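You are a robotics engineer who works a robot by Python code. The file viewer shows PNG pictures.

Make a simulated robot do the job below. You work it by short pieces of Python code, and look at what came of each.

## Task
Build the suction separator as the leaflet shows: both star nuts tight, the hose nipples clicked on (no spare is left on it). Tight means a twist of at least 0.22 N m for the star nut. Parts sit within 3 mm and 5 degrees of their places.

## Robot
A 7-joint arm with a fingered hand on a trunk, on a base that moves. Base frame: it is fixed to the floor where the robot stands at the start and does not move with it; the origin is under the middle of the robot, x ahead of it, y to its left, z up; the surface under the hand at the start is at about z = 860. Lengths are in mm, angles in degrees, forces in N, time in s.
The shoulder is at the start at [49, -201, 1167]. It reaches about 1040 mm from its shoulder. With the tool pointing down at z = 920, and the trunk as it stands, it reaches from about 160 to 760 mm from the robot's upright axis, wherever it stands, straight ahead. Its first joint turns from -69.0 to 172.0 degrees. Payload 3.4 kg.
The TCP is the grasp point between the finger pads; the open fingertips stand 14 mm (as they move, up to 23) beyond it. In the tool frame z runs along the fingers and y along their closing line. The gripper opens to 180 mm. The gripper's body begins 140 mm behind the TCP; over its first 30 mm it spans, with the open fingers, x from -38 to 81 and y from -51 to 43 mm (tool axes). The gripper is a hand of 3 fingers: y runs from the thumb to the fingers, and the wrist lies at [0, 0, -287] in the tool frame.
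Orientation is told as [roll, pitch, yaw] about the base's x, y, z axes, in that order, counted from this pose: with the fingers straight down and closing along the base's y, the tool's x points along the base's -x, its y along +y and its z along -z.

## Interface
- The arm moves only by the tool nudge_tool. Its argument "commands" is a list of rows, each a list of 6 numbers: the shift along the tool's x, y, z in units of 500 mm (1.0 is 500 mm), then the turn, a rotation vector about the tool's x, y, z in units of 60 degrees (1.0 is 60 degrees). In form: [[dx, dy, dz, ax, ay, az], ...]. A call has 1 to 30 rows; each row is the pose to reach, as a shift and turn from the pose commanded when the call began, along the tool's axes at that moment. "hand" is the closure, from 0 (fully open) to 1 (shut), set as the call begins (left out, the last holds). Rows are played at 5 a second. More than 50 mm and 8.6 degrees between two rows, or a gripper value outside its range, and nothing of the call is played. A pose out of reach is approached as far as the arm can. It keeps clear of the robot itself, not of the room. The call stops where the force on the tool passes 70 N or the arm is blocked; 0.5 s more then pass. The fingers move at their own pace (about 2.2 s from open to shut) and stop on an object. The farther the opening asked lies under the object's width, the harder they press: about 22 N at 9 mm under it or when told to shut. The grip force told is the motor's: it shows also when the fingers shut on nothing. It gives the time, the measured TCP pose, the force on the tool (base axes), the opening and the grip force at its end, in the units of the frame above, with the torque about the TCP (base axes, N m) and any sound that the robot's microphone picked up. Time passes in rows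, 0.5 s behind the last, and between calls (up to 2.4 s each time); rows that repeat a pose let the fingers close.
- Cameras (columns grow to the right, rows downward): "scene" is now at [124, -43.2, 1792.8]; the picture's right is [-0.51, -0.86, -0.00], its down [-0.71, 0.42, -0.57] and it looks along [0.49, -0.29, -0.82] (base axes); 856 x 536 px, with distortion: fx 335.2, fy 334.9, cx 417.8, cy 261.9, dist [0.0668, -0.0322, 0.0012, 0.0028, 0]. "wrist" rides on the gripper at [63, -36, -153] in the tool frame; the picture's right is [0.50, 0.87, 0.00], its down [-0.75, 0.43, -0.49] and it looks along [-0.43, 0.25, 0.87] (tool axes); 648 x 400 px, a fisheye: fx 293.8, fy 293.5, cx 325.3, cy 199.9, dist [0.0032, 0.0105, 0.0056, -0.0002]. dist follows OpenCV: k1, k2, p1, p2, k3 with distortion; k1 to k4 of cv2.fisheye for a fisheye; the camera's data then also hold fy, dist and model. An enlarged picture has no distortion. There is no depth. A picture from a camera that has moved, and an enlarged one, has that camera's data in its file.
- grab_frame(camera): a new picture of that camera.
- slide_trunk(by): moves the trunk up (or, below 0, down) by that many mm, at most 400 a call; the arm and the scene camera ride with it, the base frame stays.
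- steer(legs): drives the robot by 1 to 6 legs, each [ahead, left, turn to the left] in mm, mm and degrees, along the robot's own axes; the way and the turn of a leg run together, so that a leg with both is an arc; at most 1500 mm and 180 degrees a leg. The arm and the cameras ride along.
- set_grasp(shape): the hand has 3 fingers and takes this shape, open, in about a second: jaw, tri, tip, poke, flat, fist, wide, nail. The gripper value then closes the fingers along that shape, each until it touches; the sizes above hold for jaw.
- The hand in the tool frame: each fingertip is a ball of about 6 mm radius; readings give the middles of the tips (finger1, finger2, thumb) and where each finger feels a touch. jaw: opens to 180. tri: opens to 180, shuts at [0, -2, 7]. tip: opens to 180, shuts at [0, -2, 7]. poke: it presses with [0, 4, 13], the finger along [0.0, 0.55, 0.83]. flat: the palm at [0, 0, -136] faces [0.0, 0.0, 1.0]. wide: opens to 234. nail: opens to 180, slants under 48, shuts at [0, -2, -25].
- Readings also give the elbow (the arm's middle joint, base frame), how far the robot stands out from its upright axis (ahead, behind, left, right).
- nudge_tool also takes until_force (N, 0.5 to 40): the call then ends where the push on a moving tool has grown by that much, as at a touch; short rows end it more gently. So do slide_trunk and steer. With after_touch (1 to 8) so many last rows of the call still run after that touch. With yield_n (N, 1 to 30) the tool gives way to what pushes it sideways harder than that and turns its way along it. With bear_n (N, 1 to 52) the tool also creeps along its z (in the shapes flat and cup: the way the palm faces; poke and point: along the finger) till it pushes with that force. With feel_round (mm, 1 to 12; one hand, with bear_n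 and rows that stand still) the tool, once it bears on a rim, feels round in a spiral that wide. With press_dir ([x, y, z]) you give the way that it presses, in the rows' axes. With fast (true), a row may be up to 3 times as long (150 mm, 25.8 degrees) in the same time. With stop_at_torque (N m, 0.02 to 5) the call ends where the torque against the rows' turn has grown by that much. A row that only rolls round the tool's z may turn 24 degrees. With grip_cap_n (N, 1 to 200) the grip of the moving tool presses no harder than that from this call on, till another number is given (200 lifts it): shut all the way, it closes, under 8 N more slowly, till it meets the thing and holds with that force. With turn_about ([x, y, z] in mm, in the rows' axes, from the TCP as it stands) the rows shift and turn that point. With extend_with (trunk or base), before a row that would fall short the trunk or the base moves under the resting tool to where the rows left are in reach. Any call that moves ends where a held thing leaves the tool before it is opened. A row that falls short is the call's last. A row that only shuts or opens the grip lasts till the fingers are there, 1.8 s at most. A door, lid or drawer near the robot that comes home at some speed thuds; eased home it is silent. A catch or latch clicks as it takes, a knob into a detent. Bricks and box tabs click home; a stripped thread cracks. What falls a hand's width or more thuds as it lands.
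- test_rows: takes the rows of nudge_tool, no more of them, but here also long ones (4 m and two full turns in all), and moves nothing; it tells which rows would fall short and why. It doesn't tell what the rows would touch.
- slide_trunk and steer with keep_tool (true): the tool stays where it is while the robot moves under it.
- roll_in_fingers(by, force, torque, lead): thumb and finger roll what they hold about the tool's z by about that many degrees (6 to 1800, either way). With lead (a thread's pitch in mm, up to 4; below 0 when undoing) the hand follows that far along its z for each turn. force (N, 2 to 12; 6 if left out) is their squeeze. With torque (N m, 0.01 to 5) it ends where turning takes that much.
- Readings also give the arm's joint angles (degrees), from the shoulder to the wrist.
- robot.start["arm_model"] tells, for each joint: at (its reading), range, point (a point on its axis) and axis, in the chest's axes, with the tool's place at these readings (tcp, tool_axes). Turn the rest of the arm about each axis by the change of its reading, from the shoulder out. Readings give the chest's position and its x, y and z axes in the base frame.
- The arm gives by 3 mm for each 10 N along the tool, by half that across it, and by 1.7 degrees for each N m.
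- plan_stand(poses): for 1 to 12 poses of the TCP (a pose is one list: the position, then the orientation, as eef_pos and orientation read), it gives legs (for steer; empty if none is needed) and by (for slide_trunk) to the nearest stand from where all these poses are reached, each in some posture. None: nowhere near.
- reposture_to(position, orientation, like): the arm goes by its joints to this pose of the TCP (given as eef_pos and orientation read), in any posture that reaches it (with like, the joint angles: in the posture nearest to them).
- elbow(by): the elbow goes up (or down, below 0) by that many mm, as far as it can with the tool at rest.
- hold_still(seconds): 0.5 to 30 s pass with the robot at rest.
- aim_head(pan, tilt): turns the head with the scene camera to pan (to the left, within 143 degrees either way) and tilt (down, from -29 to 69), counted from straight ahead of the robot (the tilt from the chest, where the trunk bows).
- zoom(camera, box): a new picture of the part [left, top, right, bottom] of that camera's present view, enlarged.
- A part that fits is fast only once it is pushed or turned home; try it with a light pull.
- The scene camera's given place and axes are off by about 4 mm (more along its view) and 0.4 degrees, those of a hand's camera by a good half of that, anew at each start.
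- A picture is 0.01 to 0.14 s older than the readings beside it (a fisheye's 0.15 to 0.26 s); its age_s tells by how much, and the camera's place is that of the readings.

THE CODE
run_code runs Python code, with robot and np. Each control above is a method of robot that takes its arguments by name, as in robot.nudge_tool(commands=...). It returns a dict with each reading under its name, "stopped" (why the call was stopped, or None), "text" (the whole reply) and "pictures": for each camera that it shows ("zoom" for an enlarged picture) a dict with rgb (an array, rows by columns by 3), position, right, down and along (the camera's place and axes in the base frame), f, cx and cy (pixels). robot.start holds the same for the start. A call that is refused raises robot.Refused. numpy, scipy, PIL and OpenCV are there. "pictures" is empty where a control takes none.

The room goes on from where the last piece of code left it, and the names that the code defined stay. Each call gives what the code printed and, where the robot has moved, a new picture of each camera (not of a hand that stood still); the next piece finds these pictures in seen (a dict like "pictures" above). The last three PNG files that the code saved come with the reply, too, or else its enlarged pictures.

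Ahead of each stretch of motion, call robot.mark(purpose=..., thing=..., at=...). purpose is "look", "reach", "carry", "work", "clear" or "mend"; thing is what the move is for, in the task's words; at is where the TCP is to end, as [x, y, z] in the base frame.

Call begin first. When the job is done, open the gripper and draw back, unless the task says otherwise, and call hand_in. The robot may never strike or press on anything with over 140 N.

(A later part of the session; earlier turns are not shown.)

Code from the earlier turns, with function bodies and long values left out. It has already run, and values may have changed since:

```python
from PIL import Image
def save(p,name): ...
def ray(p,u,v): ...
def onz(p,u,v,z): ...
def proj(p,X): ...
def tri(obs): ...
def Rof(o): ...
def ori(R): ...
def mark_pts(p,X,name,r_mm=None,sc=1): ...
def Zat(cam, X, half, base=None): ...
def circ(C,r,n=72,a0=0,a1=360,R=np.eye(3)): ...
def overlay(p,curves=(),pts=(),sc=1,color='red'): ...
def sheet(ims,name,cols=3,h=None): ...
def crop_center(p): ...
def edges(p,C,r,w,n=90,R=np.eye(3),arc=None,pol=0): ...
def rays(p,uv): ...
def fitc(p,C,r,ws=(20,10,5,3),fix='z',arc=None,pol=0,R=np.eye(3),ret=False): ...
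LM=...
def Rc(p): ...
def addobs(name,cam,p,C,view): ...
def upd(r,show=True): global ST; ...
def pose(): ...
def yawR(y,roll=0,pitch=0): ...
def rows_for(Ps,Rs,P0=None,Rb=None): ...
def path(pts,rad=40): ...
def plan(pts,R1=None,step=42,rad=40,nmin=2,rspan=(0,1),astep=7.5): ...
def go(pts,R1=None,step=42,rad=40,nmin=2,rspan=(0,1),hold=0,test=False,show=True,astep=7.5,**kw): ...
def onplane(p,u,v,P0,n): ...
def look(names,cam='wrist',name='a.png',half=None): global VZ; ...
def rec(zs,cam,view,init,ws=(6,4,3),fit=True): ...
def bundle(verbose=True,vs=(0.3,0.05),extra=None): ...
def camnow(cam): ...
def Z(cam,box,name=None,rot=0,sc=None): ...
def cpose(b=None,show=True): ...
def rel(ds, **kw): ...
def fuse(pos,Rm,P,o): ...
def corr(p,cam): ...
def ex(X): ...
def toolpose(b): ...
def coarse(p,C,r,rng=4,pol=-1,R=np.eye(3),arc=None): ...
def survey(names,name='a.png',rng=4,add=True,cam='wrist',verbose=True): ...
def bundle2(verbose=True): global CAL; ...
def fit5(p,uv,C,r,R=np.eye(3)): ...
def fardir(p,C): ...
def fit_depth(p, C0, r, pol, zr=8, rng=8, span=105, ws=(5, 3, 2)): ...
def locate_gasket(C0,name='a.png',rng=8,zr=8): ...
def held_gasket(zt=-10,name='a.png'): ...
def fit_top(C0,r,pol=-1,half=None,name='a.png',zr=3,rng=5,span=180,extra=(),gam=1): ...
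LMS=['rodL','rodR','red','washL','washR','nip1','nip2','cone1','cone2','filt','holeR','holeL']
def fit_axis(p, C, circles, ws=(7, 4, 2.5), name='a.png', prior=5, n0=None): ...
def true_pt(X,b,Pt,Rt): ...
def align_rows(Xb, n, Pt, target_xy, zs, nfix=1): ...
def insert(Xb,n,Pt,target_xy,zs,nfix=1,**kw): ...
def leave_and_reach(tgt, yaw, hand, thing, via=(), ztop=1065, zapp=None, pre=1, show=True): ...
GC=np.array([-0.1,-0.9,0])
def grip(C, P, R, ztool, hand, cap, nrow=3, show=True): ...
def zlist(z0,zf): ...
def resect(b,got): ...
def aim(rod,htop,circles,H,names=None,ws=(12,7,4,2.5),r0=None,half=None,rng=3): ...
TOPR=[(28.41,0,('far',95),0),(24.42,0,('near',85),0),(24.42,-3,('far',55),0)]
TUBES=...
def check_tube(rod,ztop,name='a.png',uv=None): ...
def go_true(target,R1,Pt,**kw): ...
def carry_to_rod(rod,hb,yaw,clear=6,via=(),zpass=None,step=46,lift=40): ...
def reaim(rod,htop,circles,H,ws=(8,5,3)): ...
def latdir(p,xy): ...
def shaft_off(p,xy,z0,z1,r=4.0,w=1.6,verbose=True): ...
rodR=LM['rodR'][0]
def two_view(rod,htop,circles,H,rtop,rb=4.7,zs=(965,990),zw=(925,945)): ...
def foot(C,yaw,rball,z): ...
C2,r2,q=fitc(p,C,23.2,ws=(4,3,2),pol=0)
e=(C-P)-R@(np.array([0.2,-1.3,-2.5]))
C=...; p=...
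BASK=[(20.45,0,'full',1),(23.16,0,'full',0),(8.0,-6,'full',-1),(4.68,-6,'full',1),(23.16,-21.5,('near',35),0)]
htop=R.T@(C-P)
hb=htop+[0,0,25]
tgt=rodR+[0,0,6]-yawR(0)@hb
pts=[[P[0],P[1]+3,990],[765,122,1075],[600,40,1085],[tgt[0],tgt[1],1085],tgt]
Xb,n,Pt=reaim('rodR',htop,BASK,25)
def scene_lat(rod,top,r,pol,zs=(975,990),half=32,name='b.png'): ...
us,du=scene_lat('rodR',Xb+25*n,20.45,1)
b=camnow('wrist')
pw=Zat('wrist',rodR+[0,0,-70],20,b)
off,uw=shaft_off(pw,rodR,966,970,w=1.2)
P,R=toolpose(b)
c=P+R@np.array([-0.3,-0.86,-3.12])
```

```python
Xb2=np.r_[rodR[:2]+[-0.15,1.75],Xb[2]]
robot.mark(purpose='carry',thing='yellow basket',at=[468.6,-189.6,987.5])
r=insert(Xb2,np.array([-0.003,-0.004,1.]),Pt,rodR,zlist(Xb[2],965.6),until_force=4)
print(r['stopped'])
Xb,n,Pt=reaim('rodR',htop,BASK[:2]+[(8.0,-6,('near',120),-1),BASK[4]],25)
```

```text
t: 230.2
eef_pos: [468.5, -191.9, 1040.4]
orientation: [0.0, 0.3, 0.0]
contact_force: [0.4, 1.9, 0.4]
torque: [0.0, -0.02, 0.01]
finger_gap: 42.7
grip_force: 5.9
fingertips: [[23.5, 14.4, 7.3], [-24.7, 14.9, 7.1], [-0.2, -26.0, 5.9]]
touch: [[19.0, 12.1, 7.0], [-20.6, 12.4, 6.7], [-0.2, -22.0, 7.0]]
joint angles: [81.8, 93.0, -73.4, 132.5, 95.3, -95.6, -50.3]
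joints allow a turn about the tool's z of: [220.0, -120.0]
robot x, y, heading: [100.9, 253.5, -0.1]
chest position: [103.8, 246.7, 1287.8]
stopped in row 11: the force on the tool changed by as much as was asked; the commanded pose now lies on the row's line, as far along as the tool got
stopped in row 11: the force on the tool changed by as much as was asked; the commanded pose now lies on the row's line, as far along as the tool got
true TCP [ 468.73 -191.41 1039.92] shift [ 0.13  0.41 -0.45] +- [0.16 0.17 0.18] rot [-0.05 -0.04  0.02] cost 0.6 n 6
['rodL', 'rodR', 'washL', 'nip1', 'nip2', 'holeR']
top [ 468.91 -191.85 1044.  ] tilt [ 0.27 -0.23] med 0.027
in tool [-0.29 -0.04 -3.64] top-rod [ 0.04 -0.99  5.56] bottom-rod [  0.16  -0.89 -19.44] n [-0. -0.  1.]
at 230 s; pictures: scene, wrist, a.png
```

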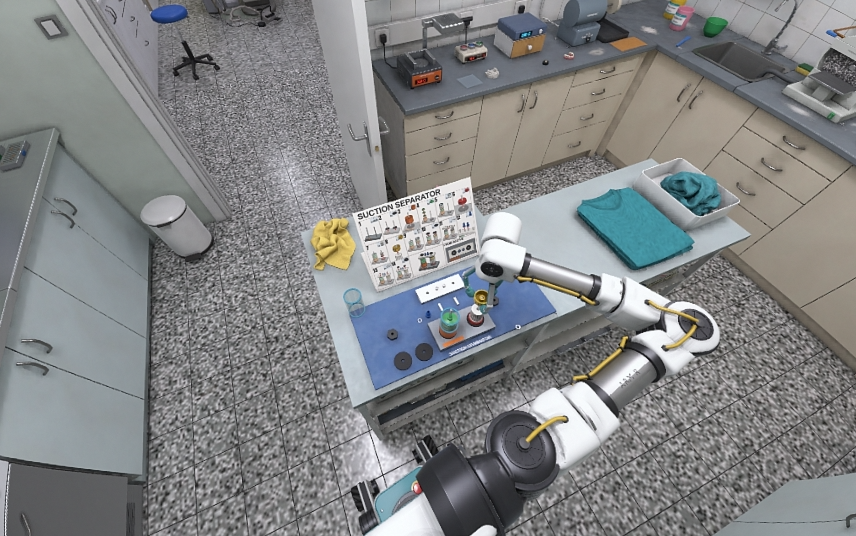

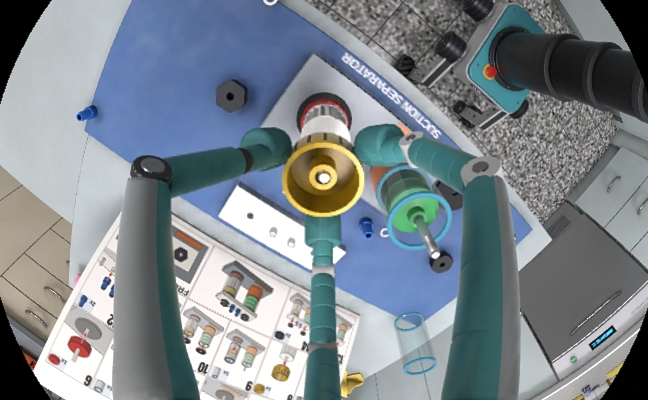

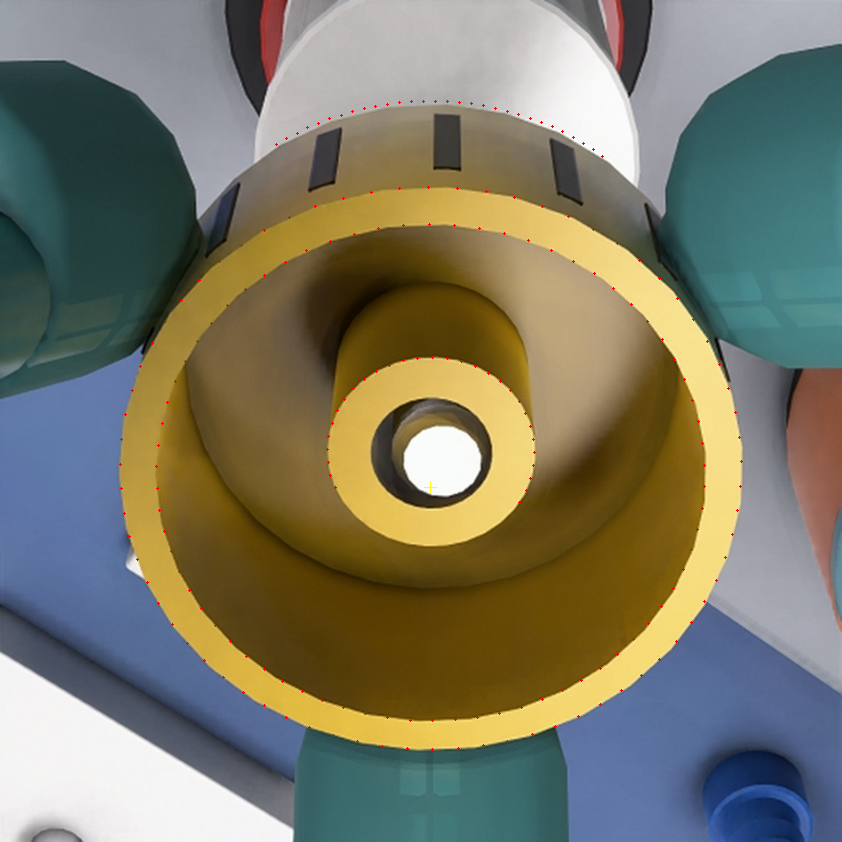

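```python
robot.mark(purpose='mend',thing='yellow basket',at=[468.6,-189.6,1035])
pts=[(0,0.6),(-0.1,1.1),(-0.1,1.5),(-0.2,1.8),(-0.2,2.0),(-0.2,1.7)]
r=rel([[x,y,0] for x,y in pts],bear_n=1.5)
print(r['stopped'])
BASK2=BASK[:2]+[(8.0,-6,('near',120),-1)]
Xb,n,Pt=reaim('rodR',htop,BASK2,25)
```

```text
t: 231.6
eef_pos: [469.8, -190.8, 1040.6]
orientation: [0.0, 0.3, 0.0]
contact_force: [-0.1, -0.3, 0.6]
torque: [0.01, 0.01, 0.03]
finger_gap: 42.8
grip_force: 5.5
fingertips: [[22.5, 13.3, 6.6], [-23.4, 13.8, 6.4], [-0.1, -26.9, 7.2]]
touch: [[18.9, 11.2, 6.8], [-20.8, 11.0, 7.6], [-1.9, -23.3, 7.1]]
joint angles: [81.7, 92.9, -73.3, 132.7, 95.2, -95.6, -50.0]
joints allow a turn about the tool's z of: [220.0, -120.0]
robot x, y, heading: [101.0, 253.4, -0.1]
chest position: [104.0, 245.2, 1288.7]
None
true TCP [ 469.04 -190.43 1039.84] shift [-0.79  0.16 -0.76] +- [0.16 0.17 0.18] rot [-0.02 -0.02  0.01] cost 0.7 n 6
['rodL', 'rodR', 'washL', 'nip1', 'nip2', 'holeR']
top [ 469.69 -191.72 1044.57] tilt [ 0.56 -0.38] med 0.021
in tool [ 0.16 -1.14 -3.96] top-rod [-0.1  -1.1   5.81] bottom-rod [  0.08  -0.87 -19.19] n [-0.01 -0.01  1.  ]
at 232 s; pictures: scene, wrist, a.png
```

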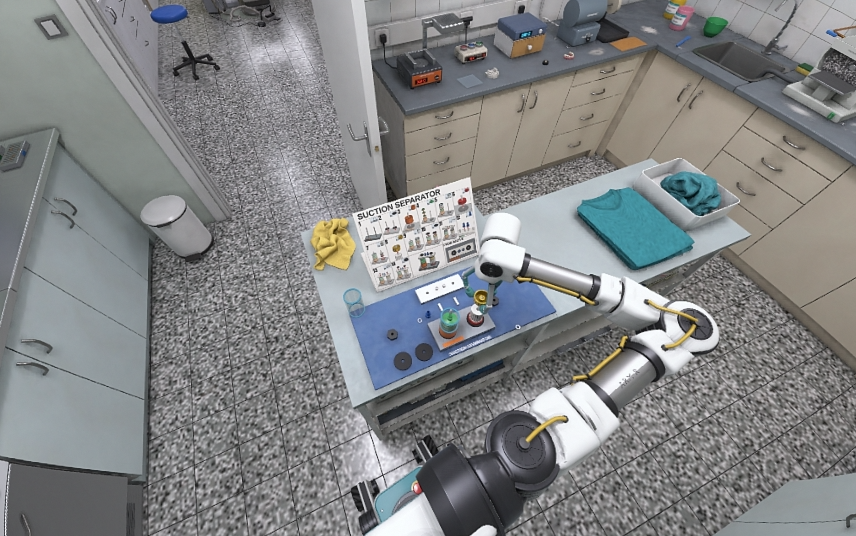

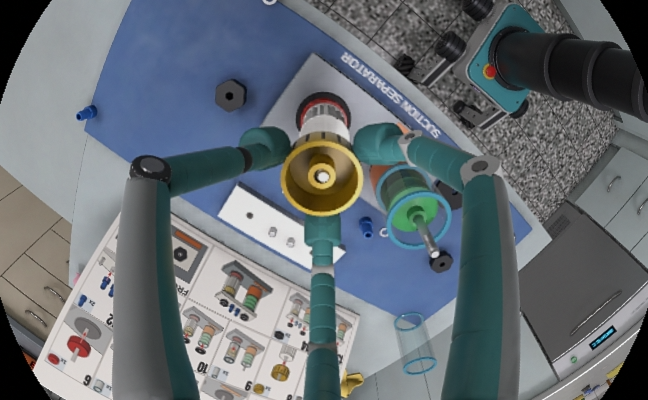

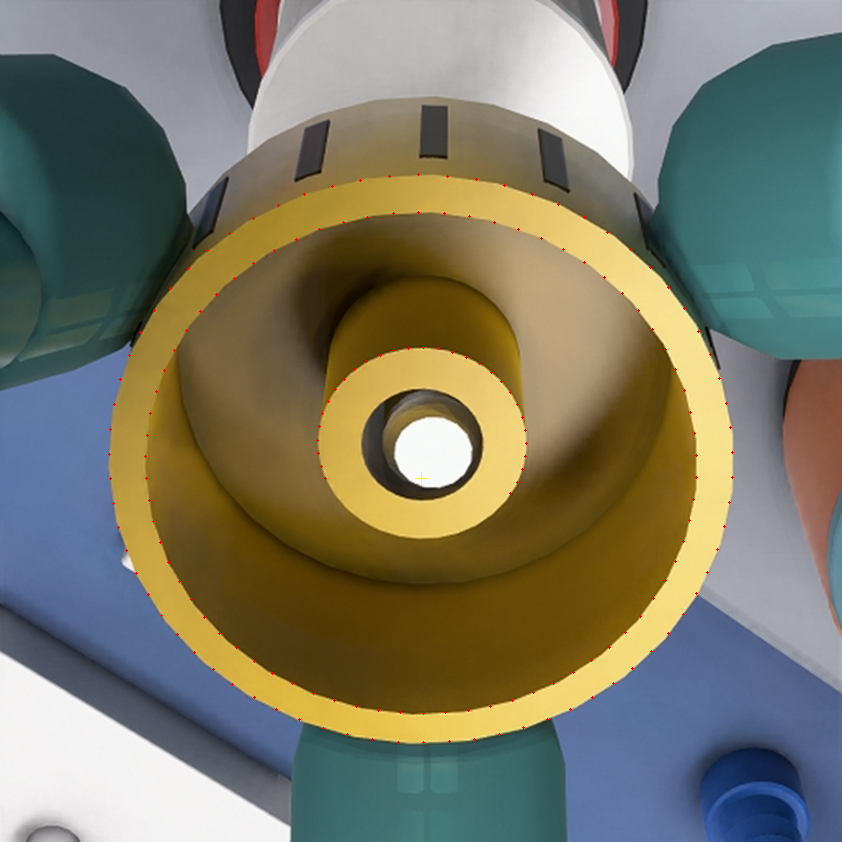

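```python
pts=[(0,0.5),(-0.1,1.0),(-0.1,1.4),(-0.2,1.8),(-0.2,1.8),(-0.2,1.5)]
r=rel([[x,y,0] for x,y in pts],bear_n=1.2)
print(r['stopped'])
Xb,n,Pt=reaim('rodR',htop,BASK2,25)
```

```text
t: 233.0
eef_pos: [468.5, -188.1, 1039.1]
orientation: [-0.1, 0.3, 0.0]
contact_force: [-0.5, -0.8, -0.1]
torque: [0.01, -0.04, 0.0]
finger_gap: 42.5
grip_force: 5.3
fingertips: [[22.6, 14.1, 7.4], [-23.4, 13.8, 6.4], [-0.1, -26.9, 7.2]]
touch: [[19.8, 10.2, 6.6], [-21.0, 10.5, 6.6], [-0.6, -23.0, 7.3]]
joint angles: [81.7, 92.7, -73.3, 133.0, 95.1, -95.6, -49.6]
joints allow a turn about the tool's z of: [220.0, -120.0]
robot x, y, heading: [101.0, 253.4, -0.1]
chest position: [104.1, 244.7, 1288.7]
None
true TCP [ 469.1  -188.55 1039.01] shift [ 0.35 -0.54 -0.13] +- [0.14 0.17 0.18] rot [-0.03 -0.01  0.  ] cost 0.4 n 7
['rodL', 'rodR', 'washL', 'nip1', 'nip2', 'holeR', 'holeL']
top [ 469.   -189.17 1042.75] tilt [0.02 0.08] med 0.019
in tool [-0.24 -1.16 -3.61] top-rod [0.36 0.75 4.63] bottom-rod [  0.33   0.74 -20.37] n [0. 0. 1.]
at 233 s; pictures: scene, wrist, a.png
```

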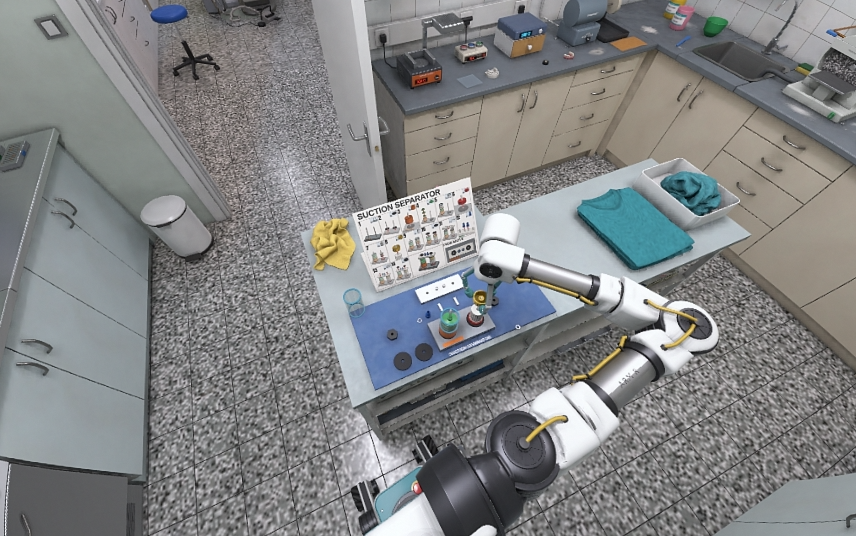

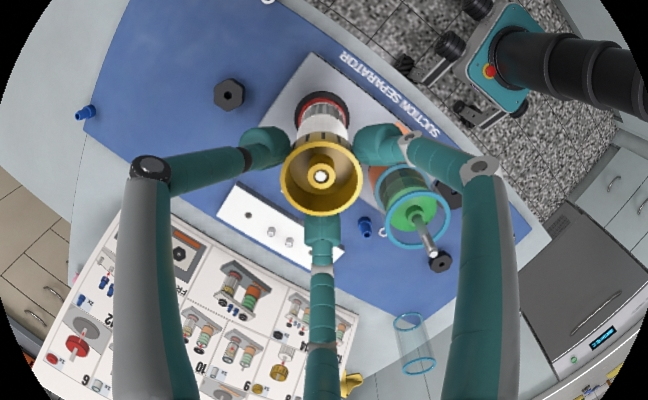

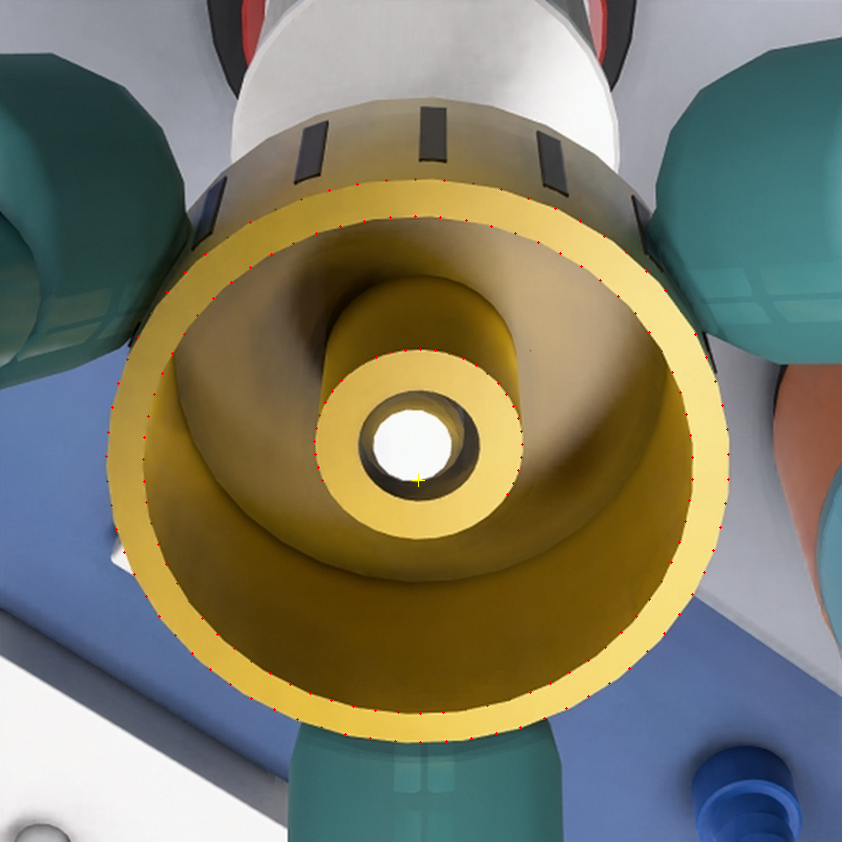

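```python
robot.mark(purpose='carry',thing='yellow basket',at=[468.8,-189.3,987.0])
z0=Xb[2]
zs=[1014,1005,990,978,972,969,966.5,965,964]
r=rel([[-0.15,-0.4,z-z0] for z in zs],until_force=4)
print(r['stopped'])
Xb,n,Pt=reaim('rodR',htop,[(20.45,0,('near',140),1),(23.16,0,('near',140),0),(8.0,-6,('near',100),-1)],25); print(Xb)
```

```text
t: 236.3
eef_pos: [469.9, -189.4, 986.0]
orientation: [-0.1, 0.2, 0.0]
contact_force: [0.7, -1.0, 2.0]
torque: [0.01, 0.0, 0.02]
finger_gap: 42.2
grip_force: 5.7
fingertips: [[22.3, 12.9, 6.0], [-23.1, 12.9, 6.1], [-0.1, -24.7, 5.7]]
touch: [[19.3, 11.0, 6.0], [-20.0, 11.5, 5.4], [0.2, -22.9, 6.0]]
joint angles: [76.0, 93.1, -77.6, 133.2, 88.5, -88.0, -49.9]
joints allow a turn about the tool's z of: [220.0, -120.0]
robot x, y, heading: [101.0, 253.4, -0.1]
chest position: [104.0, 245.0, 1288.7]
None
true TCP [ 469.73 -189.29  986.16] shift [-0.2  -0.14  0.24] +- [0.31 0.19 0.5 ] rot [-0.04 -0.09  0.06] cost 0.3 n 4
['rodR', 'washL', 'nip1', 'holeR']
top [ 469.84 -190.94  990.94] tilt [-0.02 -0.04] med 0.024
in tool [ 0.12 -1.79 -5.01] top-rod [  0.63  -0.62 -46.82] bottom-rod [  0.69  -0.64 -71.82] n [-0.  0.  1.]
[ 469.68 -191.09  966.18]
at 236 s; pictures: scene, wrist, a.png
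```

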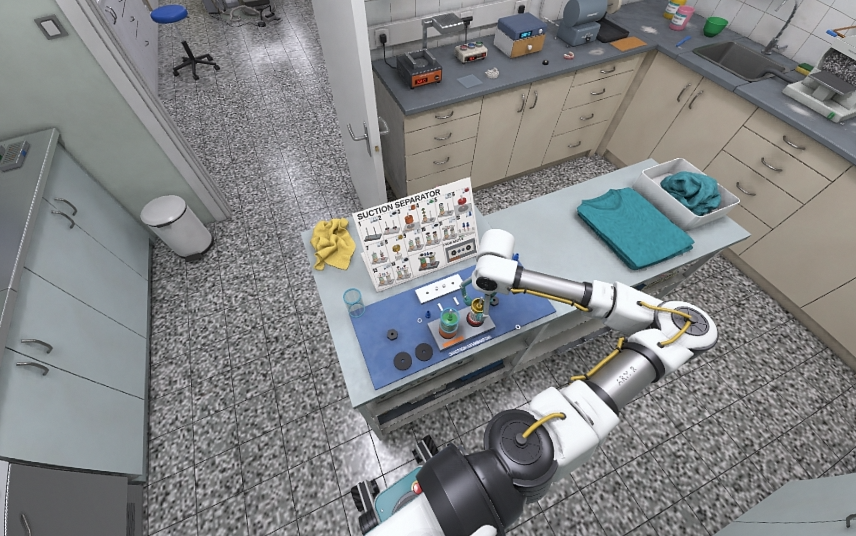

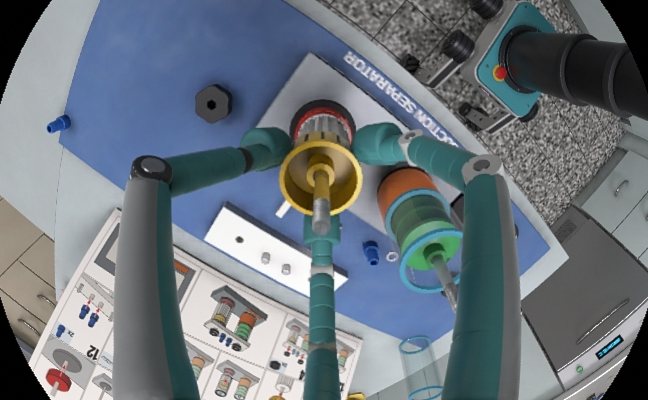

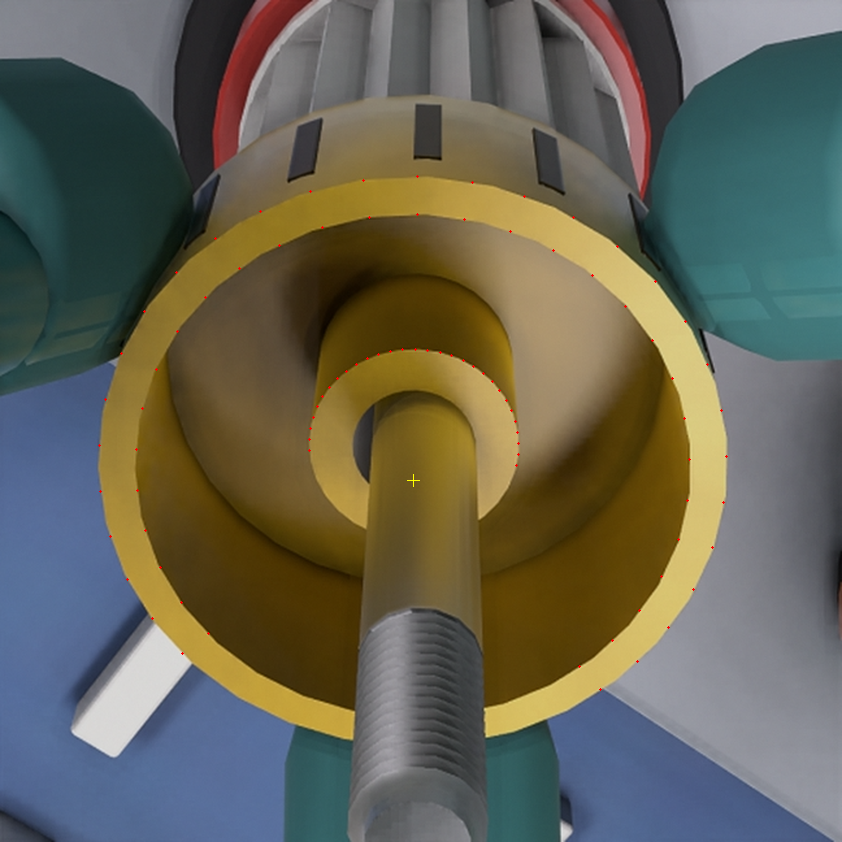

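```python
print(TOPR,TUBES)
Cbask=Xb+25*n
Ct=np.array([712,129,964.])
bs=camnow('scene'); p=Zat('scene',Ct-[0,0,45],70,bs)
b=camnow('wrist'); pw=Zat('wrist',Ct-[0,0,45],75,b)
for z in [962,964,966]:
    d=Ct-p['position']; C0=p['position']+d*(z-p['position'][2])/d[2]
    C1,sc=coarse(p,C0,28.4,5,0); C2,r2,q=fitc(p,C1,28.4,ws=(4,3,2),pol=0)
    print(z,C2,r2,q)
    if z==964: Ct2=C2
overlay(p,[circ(Ct2,28.4),circ(np.r_[Ct2[:2],867.5],28.4)],[Ct2],sc=1.3).save('a.png')
overlay(pw,[circ(Ct2,28.4),circ(np.r_[Ct2[:2],867.5],28.4)],[Ct2],sc=1.3).save('b.png')
```

```text
[(28.41, 0, ('far', 95), 0), (24.42, 0, ('near', 85), 0), (24.42, -3, ('far', 55), 0)] [(28.41, 0, ('far', 95), 0), (24.42, 0, ('near', 85), 0), (24.42, -3, ('far', 55), 0), (28.41, -55, ('far', 50), 0), (24.42, -55, ('near', 50), 0)]
962 [714.66 127.44 962.  ] 28.633330631767503 0.9555555555555556
964 [713.47 127.61 964.  ] 28.57317438000386 0.9555555555555556
966 [712.27 127.77 966.  ] 28.512636867085078 0.9555555555555556
at 236 s; pictures: a.png, b.png
```

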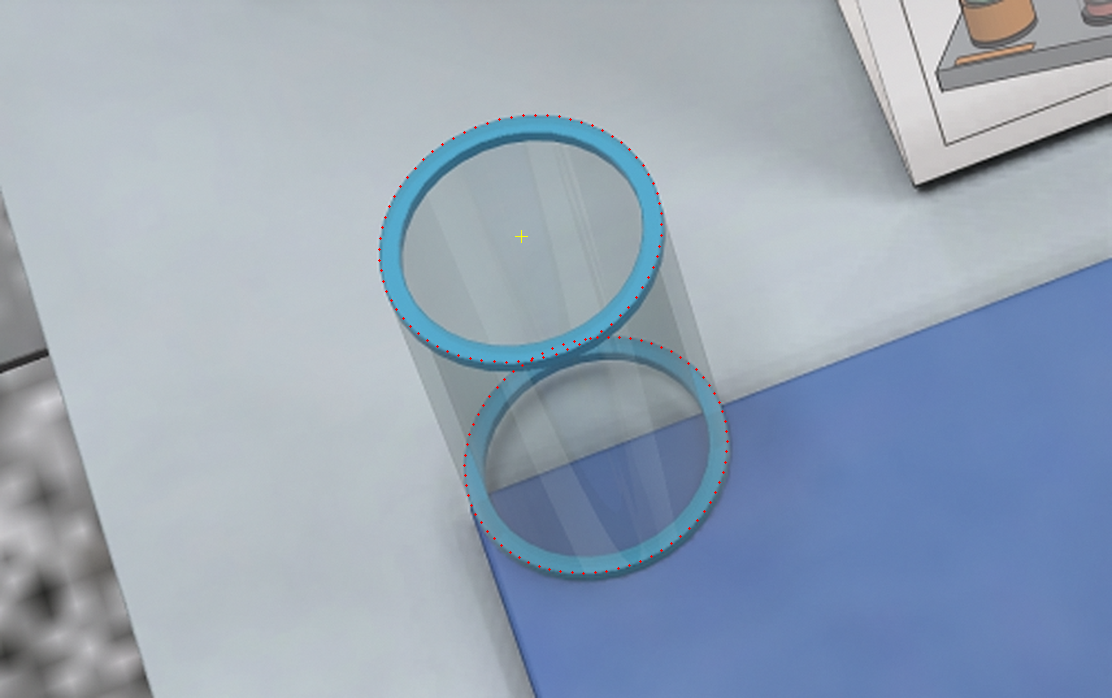

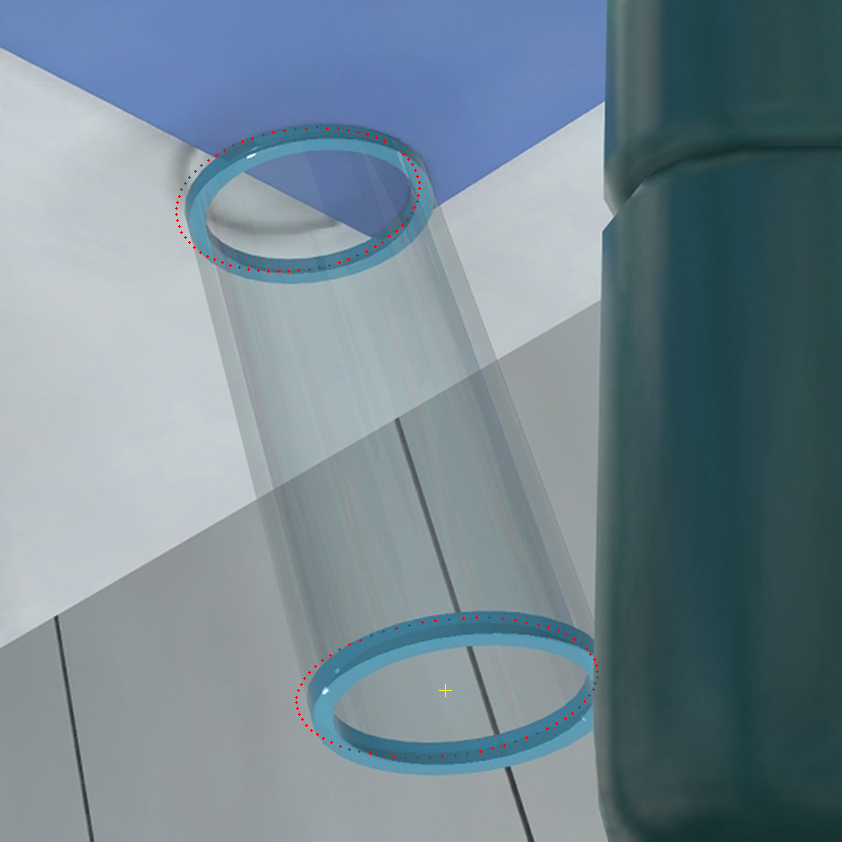

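```python
Ct=np.array([711.5,128.3,966.])
tgt=Ct-yawR(0)@(GC+[0,0,-3])
leave_and_reach(tgt,0,0.55,'tall clear tube',ztop=1066)
P,R=pose()
r=go([[P[0]+15,P[1]+20,1072],[tgt[0]-25,tgt[1]-35,1066],[tgt[0],tgt[1],1015],tgt],yawR(0),step=46,rad=50,hold=2)
b=camnow('wrist'); P,R=toolpose(b); p=Zat('wrist',Ct-[0,0,30],46,b)
TALL=[(28.41,0,('far',95),0),(24.42,0,('near',85),0),(24.42,-3,('far',55),0),(28.41,-98.5,('near',50),0),(24.42,-95.5,('near',50),0)]
overlay(p,[circ(Ct,28.41),circ(Ct,24.42),circ(Ct-[0,0,98.5],28.41),circ(Ct-[0,0,95.5],24.42)],[Ct],sc=1.5).save('a.png')
```

```text
t: 241.8
eef_pos: [710.8, 128.7, 959.7]
orientation: [-0.1, -0.2, 0.0]
contact_force: [-0.1, 0.0, 0.2]
mean force: [0.09, -0.16, -0.42]
torque: [-0.03, 0.01, 0.0]
finger_gap: 80.0
grip_force: 0.1
fingertips: [[39.7, 23.1, 7.5], [-40.2, 24.3, 7.3], [0.2, -47.0, 8.9]]
joint angles: [79.1, 33.6, -79.9, 97.5, 80.1, -94.9, -27.5]
joints allow a turn about the tool's z of: [200.0, -140.0]
robot x, y, heading: [101.1, 253.4, -0.1]
chest position: [107.2, 248.1, 1290.3]
at 242 s; pictures: scene, wrist, a.png
```

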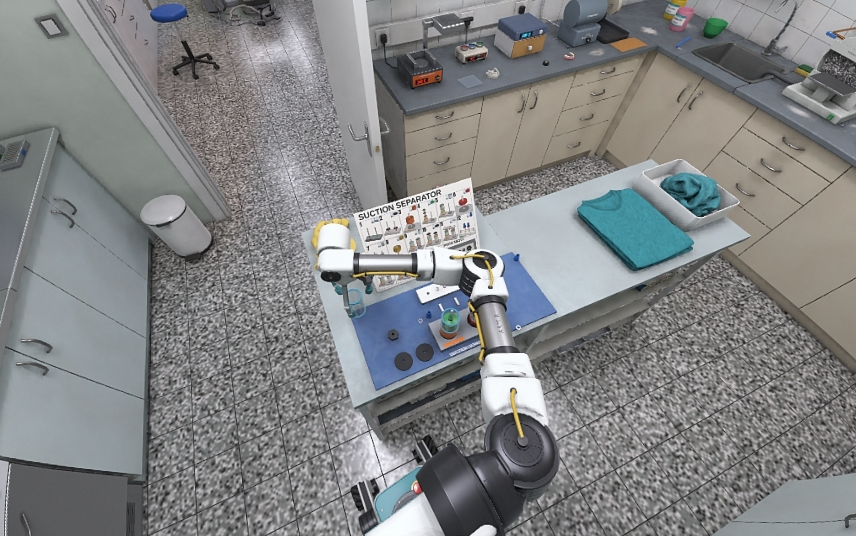

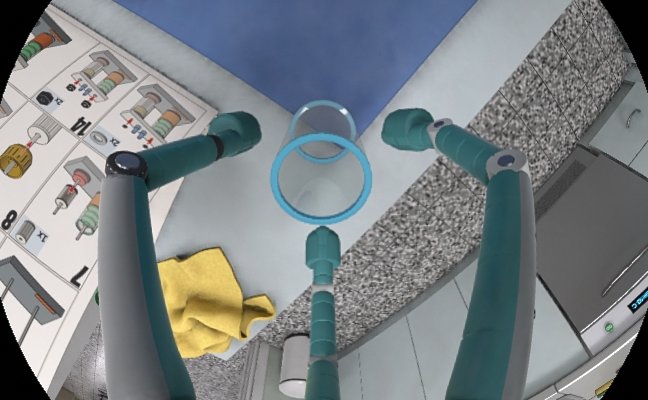

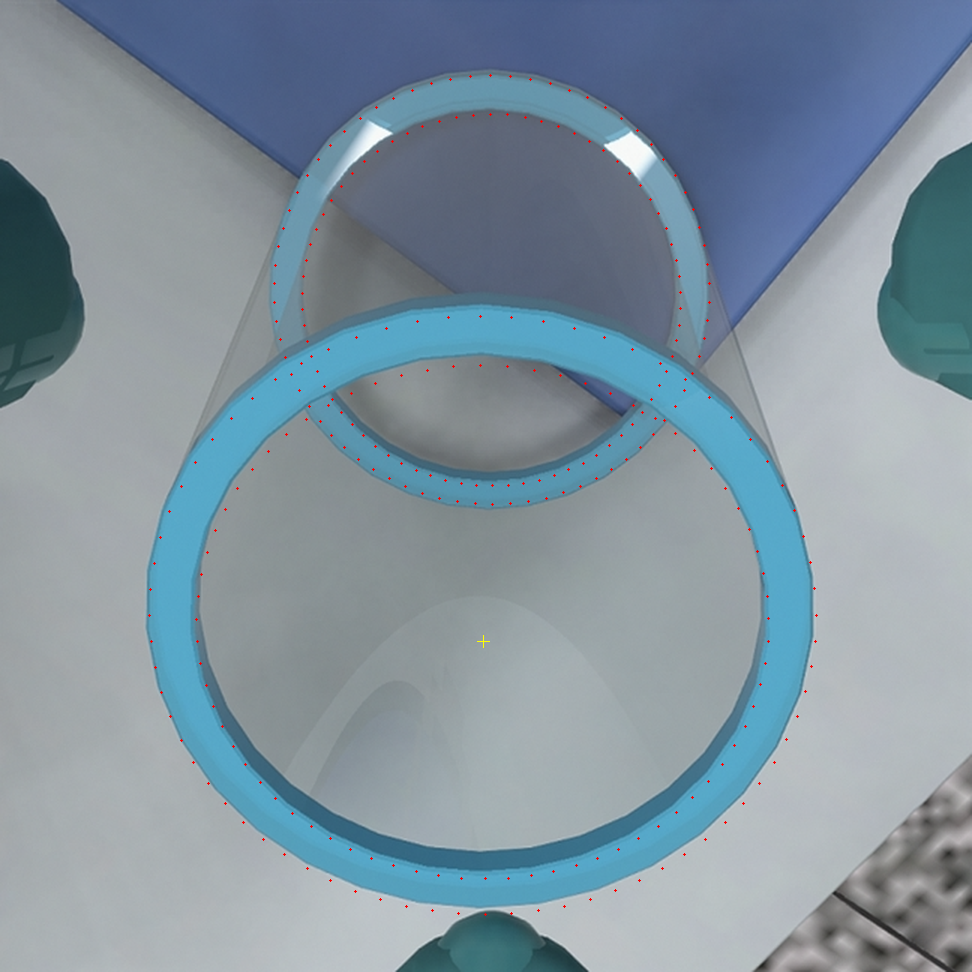

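```python
C1,sc=coarse(p,Ct,24.42,3,0); 
for L in [97.5,98.5,99.5]:
    TALL=[(28.41,0,('far',95),0),(24.42,0,('near',85),0),(24.42,-3,('far',55),0),(28.41,-L,('near',60),0),(24.42,-L+3,('near',60),0),(24.42,-L,('far',40),0)]
    c,n=fit_axis(p,Ct+[-0.9,-0.7,0],TALL,ws=(6,4,2.5),name='a.png' if L==98.5 else None); print(R.T@(c-P))
```

```text
top [710.99 127.67 965.78] tilt [-0.07  0.01] med 0.082
[-0.35 -1.21 -5.76]
top [711.06 127.71 965.63] tilt [-0.06 -0.05] med 0.085
[-0.42 -1.17 -5.61]
top [711.   127.68 965.69] tilt [ 0.03 -0.18] med 0.069
[-0.37 -1.19 -5.68]
at 242 s; pictures: a.png
```

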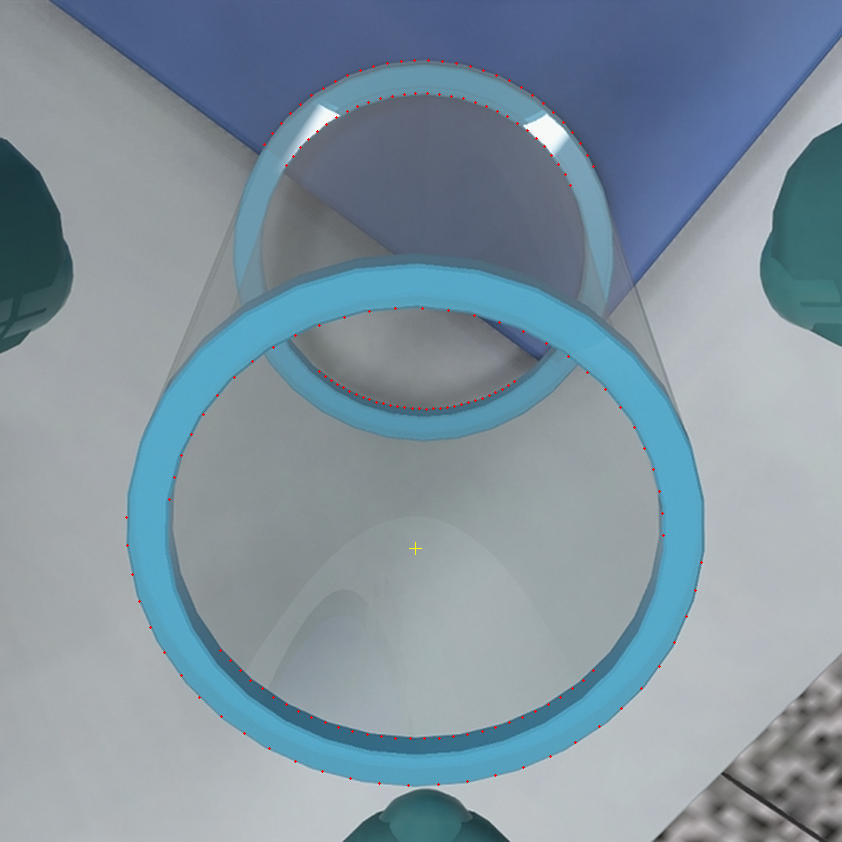

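```python
L=98.3
TALL=[(28.41,0,('far',95),0),(24.42,0,('near',85),0),(24.42,-3,('far',55),0),(28.41,-L,('near',60),0),(24.42,-L+3,('near',60),0),(24.42,-L,('far',40),0)]
robot.mark(purpose='reach',thing='tall clear tube',at=[711,128.6,960.5])
r=rel([[0.2,-0.1,0.5]]*7,hand=0.76,grip_cap_n=5)
b=camnow('wrist'); P,R=toolpose(b); p=Zat('wrist',Ct-[0,0,30],46,b)
c,n=fit_axis(p,P+R@np.array([-0.2,-1,-5.2]),TALL,ws=(8,5,2.5)); htop=R.T@(c-P); print(htop)
```

```text
t: 244.0
eef_pos: [711.0, 128.2, 960.1]
orientation: [-0.1, -0.3, 0.0]
contact_force: [-0.1, 0.8, -0.3]
mean force: [0.2, 0.26, 0.09]
torque: [0.01, 0.03, 0.0]
finger_gap: 52.4
grip_force: 4.9
fingertips: [[27.8, 16.3, 7.0], [-29.1, 16.7, 7.6], [0.1, -32.0, 7.4]]
touch: [[23.5, 13.7, 6.7], [-24.9, 15.2, 6.3], [-0.1, -26.8, 7.3]]
joint angles: [79.1, 33.6, -79.9, 97.6, 80.1, -94.9, -27.5]
joints allow a turn about the tool's z of: [200.0, -140.0]
robot x, y, heading: [101.0, 253.4, -0.1]
chest position: [107.2, 248.0, 1290.3]
top [710.6  127.59 967.03] tilt [-0.38 -0.19] med 0.089
[ 0.24 -0.78 -6.59]
at 244 s; pictures: scene, wrist, a.png
```

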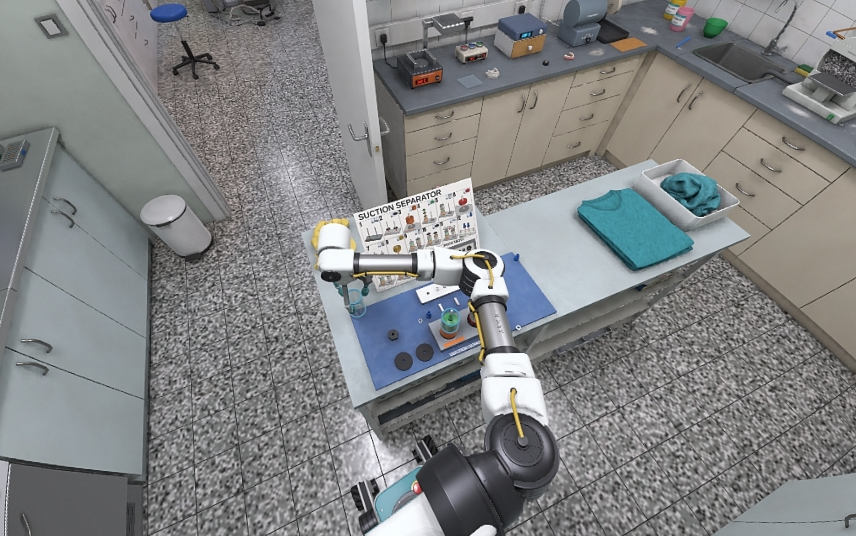

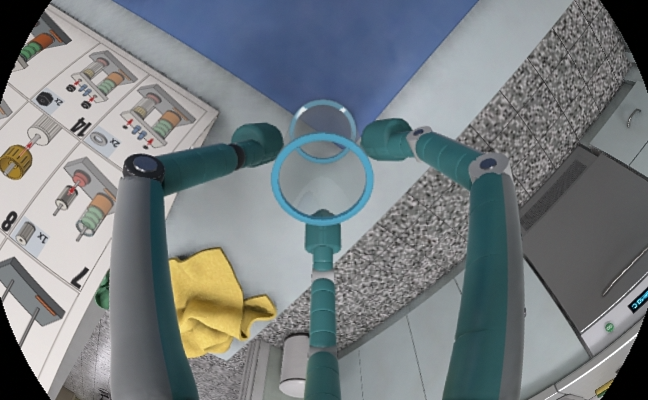

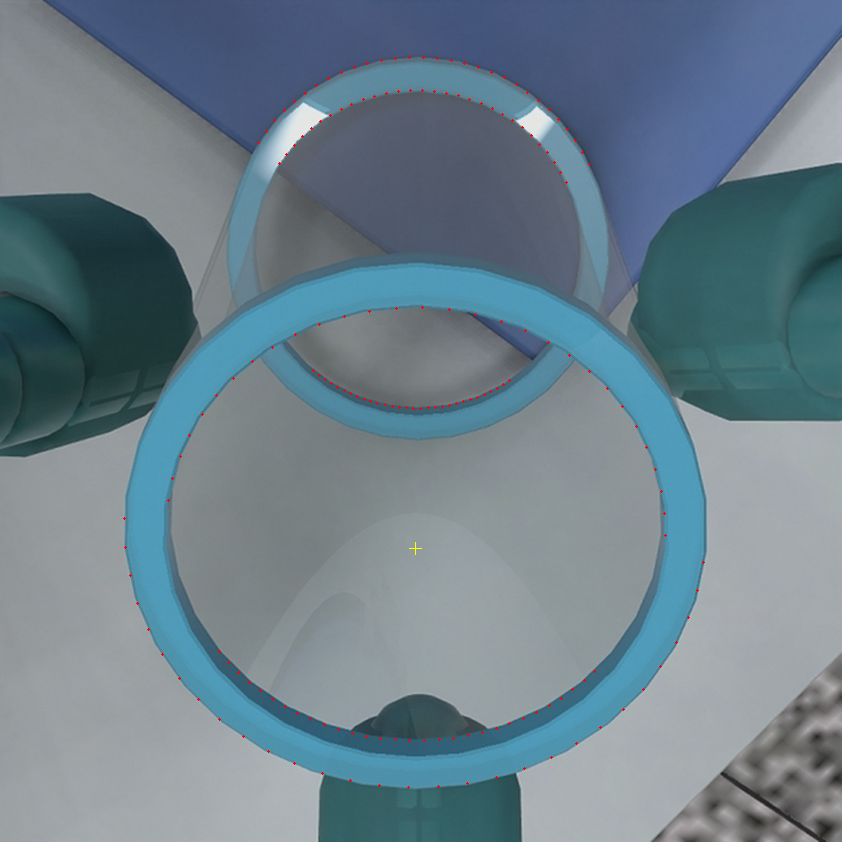

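```python
htop=np.array([0.1,-0.8,-6.3]); hb=htop+[0,0,L]
tgt=np.r_[Cbask[:2],996.]-yawR(0)@hb
robot.mark(purpose='carry',thing='tall clear tube',at=list(map(float,tgt)))
P,R=pose()
pts=[[P[0],P[1],P[2]+70],[610,0,1146],[tgt[0],tgt[1],1150],tgt]
r=go(pts,yawR(0),step=44,rad=32,hold=2)
b,got=survey(LMS,name=None,verbose=False,add=False); Pt,Rt=resect(b,got); P,R=toolpose(b)
p=Zat('wrist',P+R@(htop+[0,0,35]),46,b)
c,n=fit_axis(p,P+R@htop,TALL[:5],ws=(8,5,2.5)); print(R.T@(c-P))
Xb=true_pt(c-L*n,b,Pt,Rt); n=Rt@R.T@n; print('bottom-rod',Xb-rodR,'n',n,'basket-rod',Cbask-rodR)
ps=Zat('scene',np.r_[rodR[:2],1000],45); Image.fromarray(ps['rgb']).save('b.png')
```

```text
t: 247.5
eef_pos: [469.0, -189.2, 1091.6]
orientation: [-0.2, 0.3, 0.1]
contact_force: [-0.1, 0.1, -0.2]
mean force: [0.38, 0.43, -1.07]
torque: [-0.03, -0.02, 0.0]
finger_gap: 52.5
grip_force: 5.0
fingertips: [[26.6, 16.3, 7.5], [-29.1, 16.7, 7.6], [0.1, -32.0, 7.4]]
touch: [[24.1, 14.2, 7.2], [-26.2, 13.6, 7.0], [0.8, -28.0, 7.5]]
joint angles: [93.4, 91.3, -74.9, 131.2, 101.4, -103.5, -49.0]
joints allow a turn about the tool's z of: [220.0, -120.0]
robot x, y, heading: [101.0, 253.5, -0.1]
chest position: [104.9, 244.3, 1285.3]
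true TCP [ 469.32 -189.7  1092.6 ] shift [ 0.24 -0.38  0.98] +- [0.19 0.2  0.22] rot [-0.02 -0.1  -0.  ] cost 0.6 n 6
top [ 469.15 -190.43 1098.43] tilt [-0.04 -0.02] med 0.091
[-0.03 -1.13 -6.81]
bottom-rod [  0.6   -0.45 -36.88] n [-0.  0.  1.] basket-rod [  0.63  -0.62 -46.82]
at 248 s; pictures: scene, wrist, a.png, b.png
```

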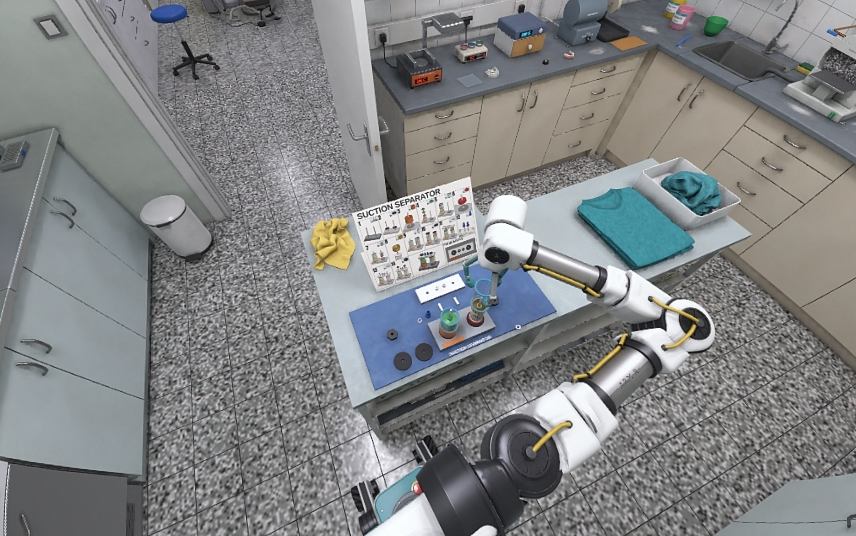

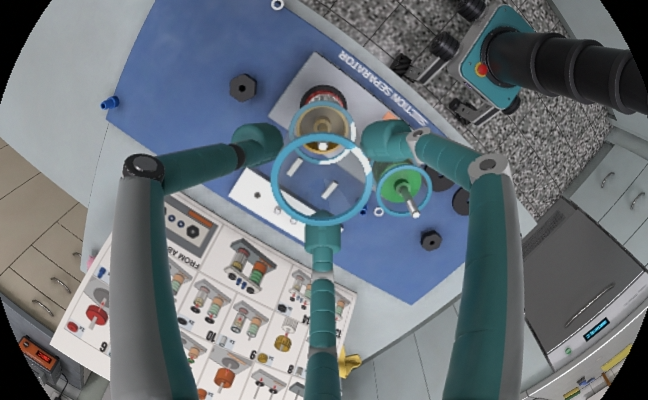

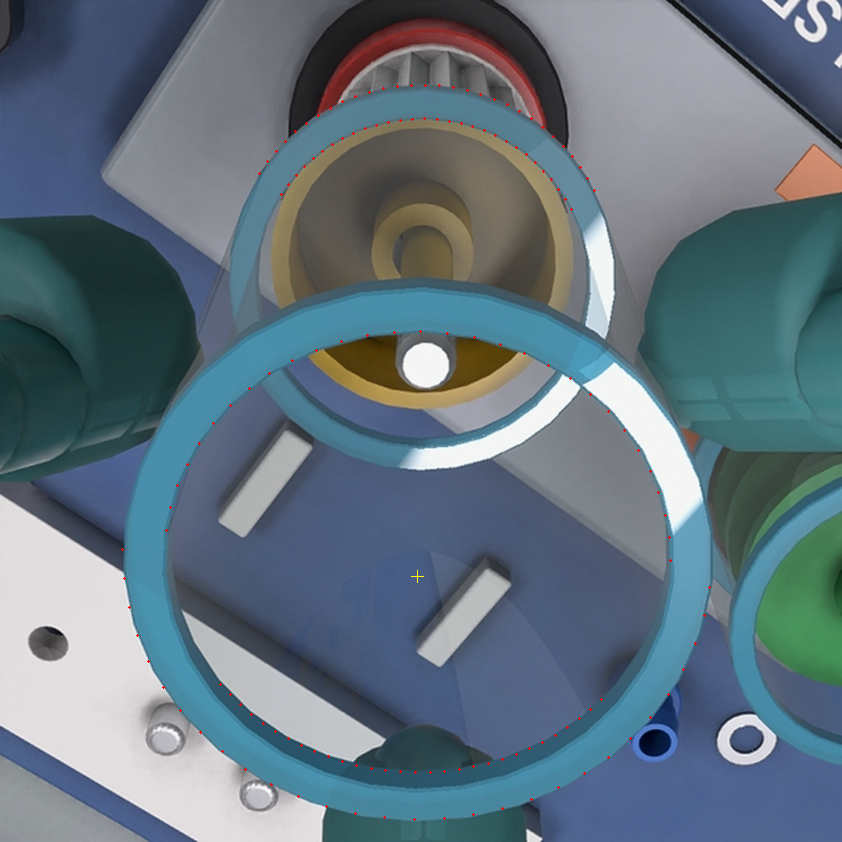

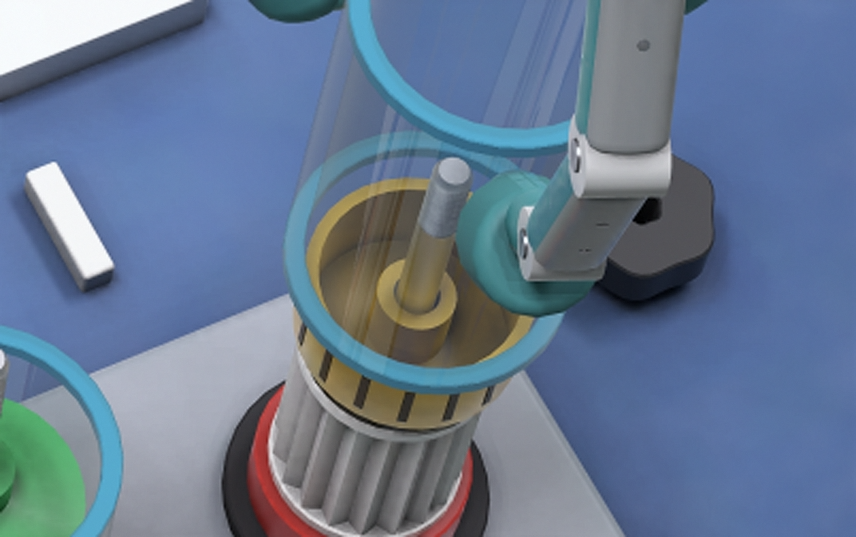

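```python
robot.mark(purpose='carry',thing='tall clear tube',at=[469.0,-189.4,990.0])
z0=Xb[2]
seq=[(996,0,.2),(992,0,.2),(989,0,.2),(985,0,.2),(970,-.2,.4),(950,-.3,.5),(930,-.3,.5),(917,-.3,.5),(913,-.3,.5),(909,-.3,.5),(904,-.4,.5),(901,-.4,.5),(898.5,-.4,.5),(897,-.4,.5),(896.3,-.4,.5)]
r=rel([[x,y,z-z0] for z,x,y in seq],until_force=4)
print(r['stopped'])
ct=check_tube('rodR',996.3)
```

```text
t: 252.9
eef_pos: [469.5, -188.9, 990.5]
orientation: [-0.1, 0.2, 0.1]
contact_force: [-0.8, 0.1, 0.6]
torque: [-0.02, -0.04, 0.01]
finger_gap: 52.5
grip_force: 4.9
fingertips: [[28.2, 14.9, 7.3], [-29.1, 16.7, 7.6], [0.1, -32.0, 7.4]]
touch: [[24.4, 13.6, 6.5], [-24.3, 14.6, 6.6], [0.4, -28.4, 7.6]]
joint angles: [82.3, 93.2, -82.5, 133.3, 89.2, -89.2, -50.0]
joints allow a turn about the tool's z of: [220.0, -120.0]
robot x, y, heading: [101.0, 253.4, -0.1]
chest position: [104.9, 245.0, 1285.0]
stopped in row 15: the force on the tool changed by as much as was asked; the commanded pose now lies on the row's line, as far along as the tool got
stopped in row 15: the force on the tool changed by as much as was asked; the commanded pose now lies on the row's line, as far along as the tool got
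true TCP [ 469.35 -189.21  990.08] shift [-0.25 -0.11 -0.51] +- [0.15 0.15 0.19] rot [ 0.04 -0.01  0.04] cost 0.2 n 5
top [ 469.56 -190.25  997.77] tilt [-0.  0.] med 0.120
top-rod [0.32 0.09] z 997.3  at z=996.3: [0.74 0.31]
at 253 s; pictures: scene, wrist, a.png
```

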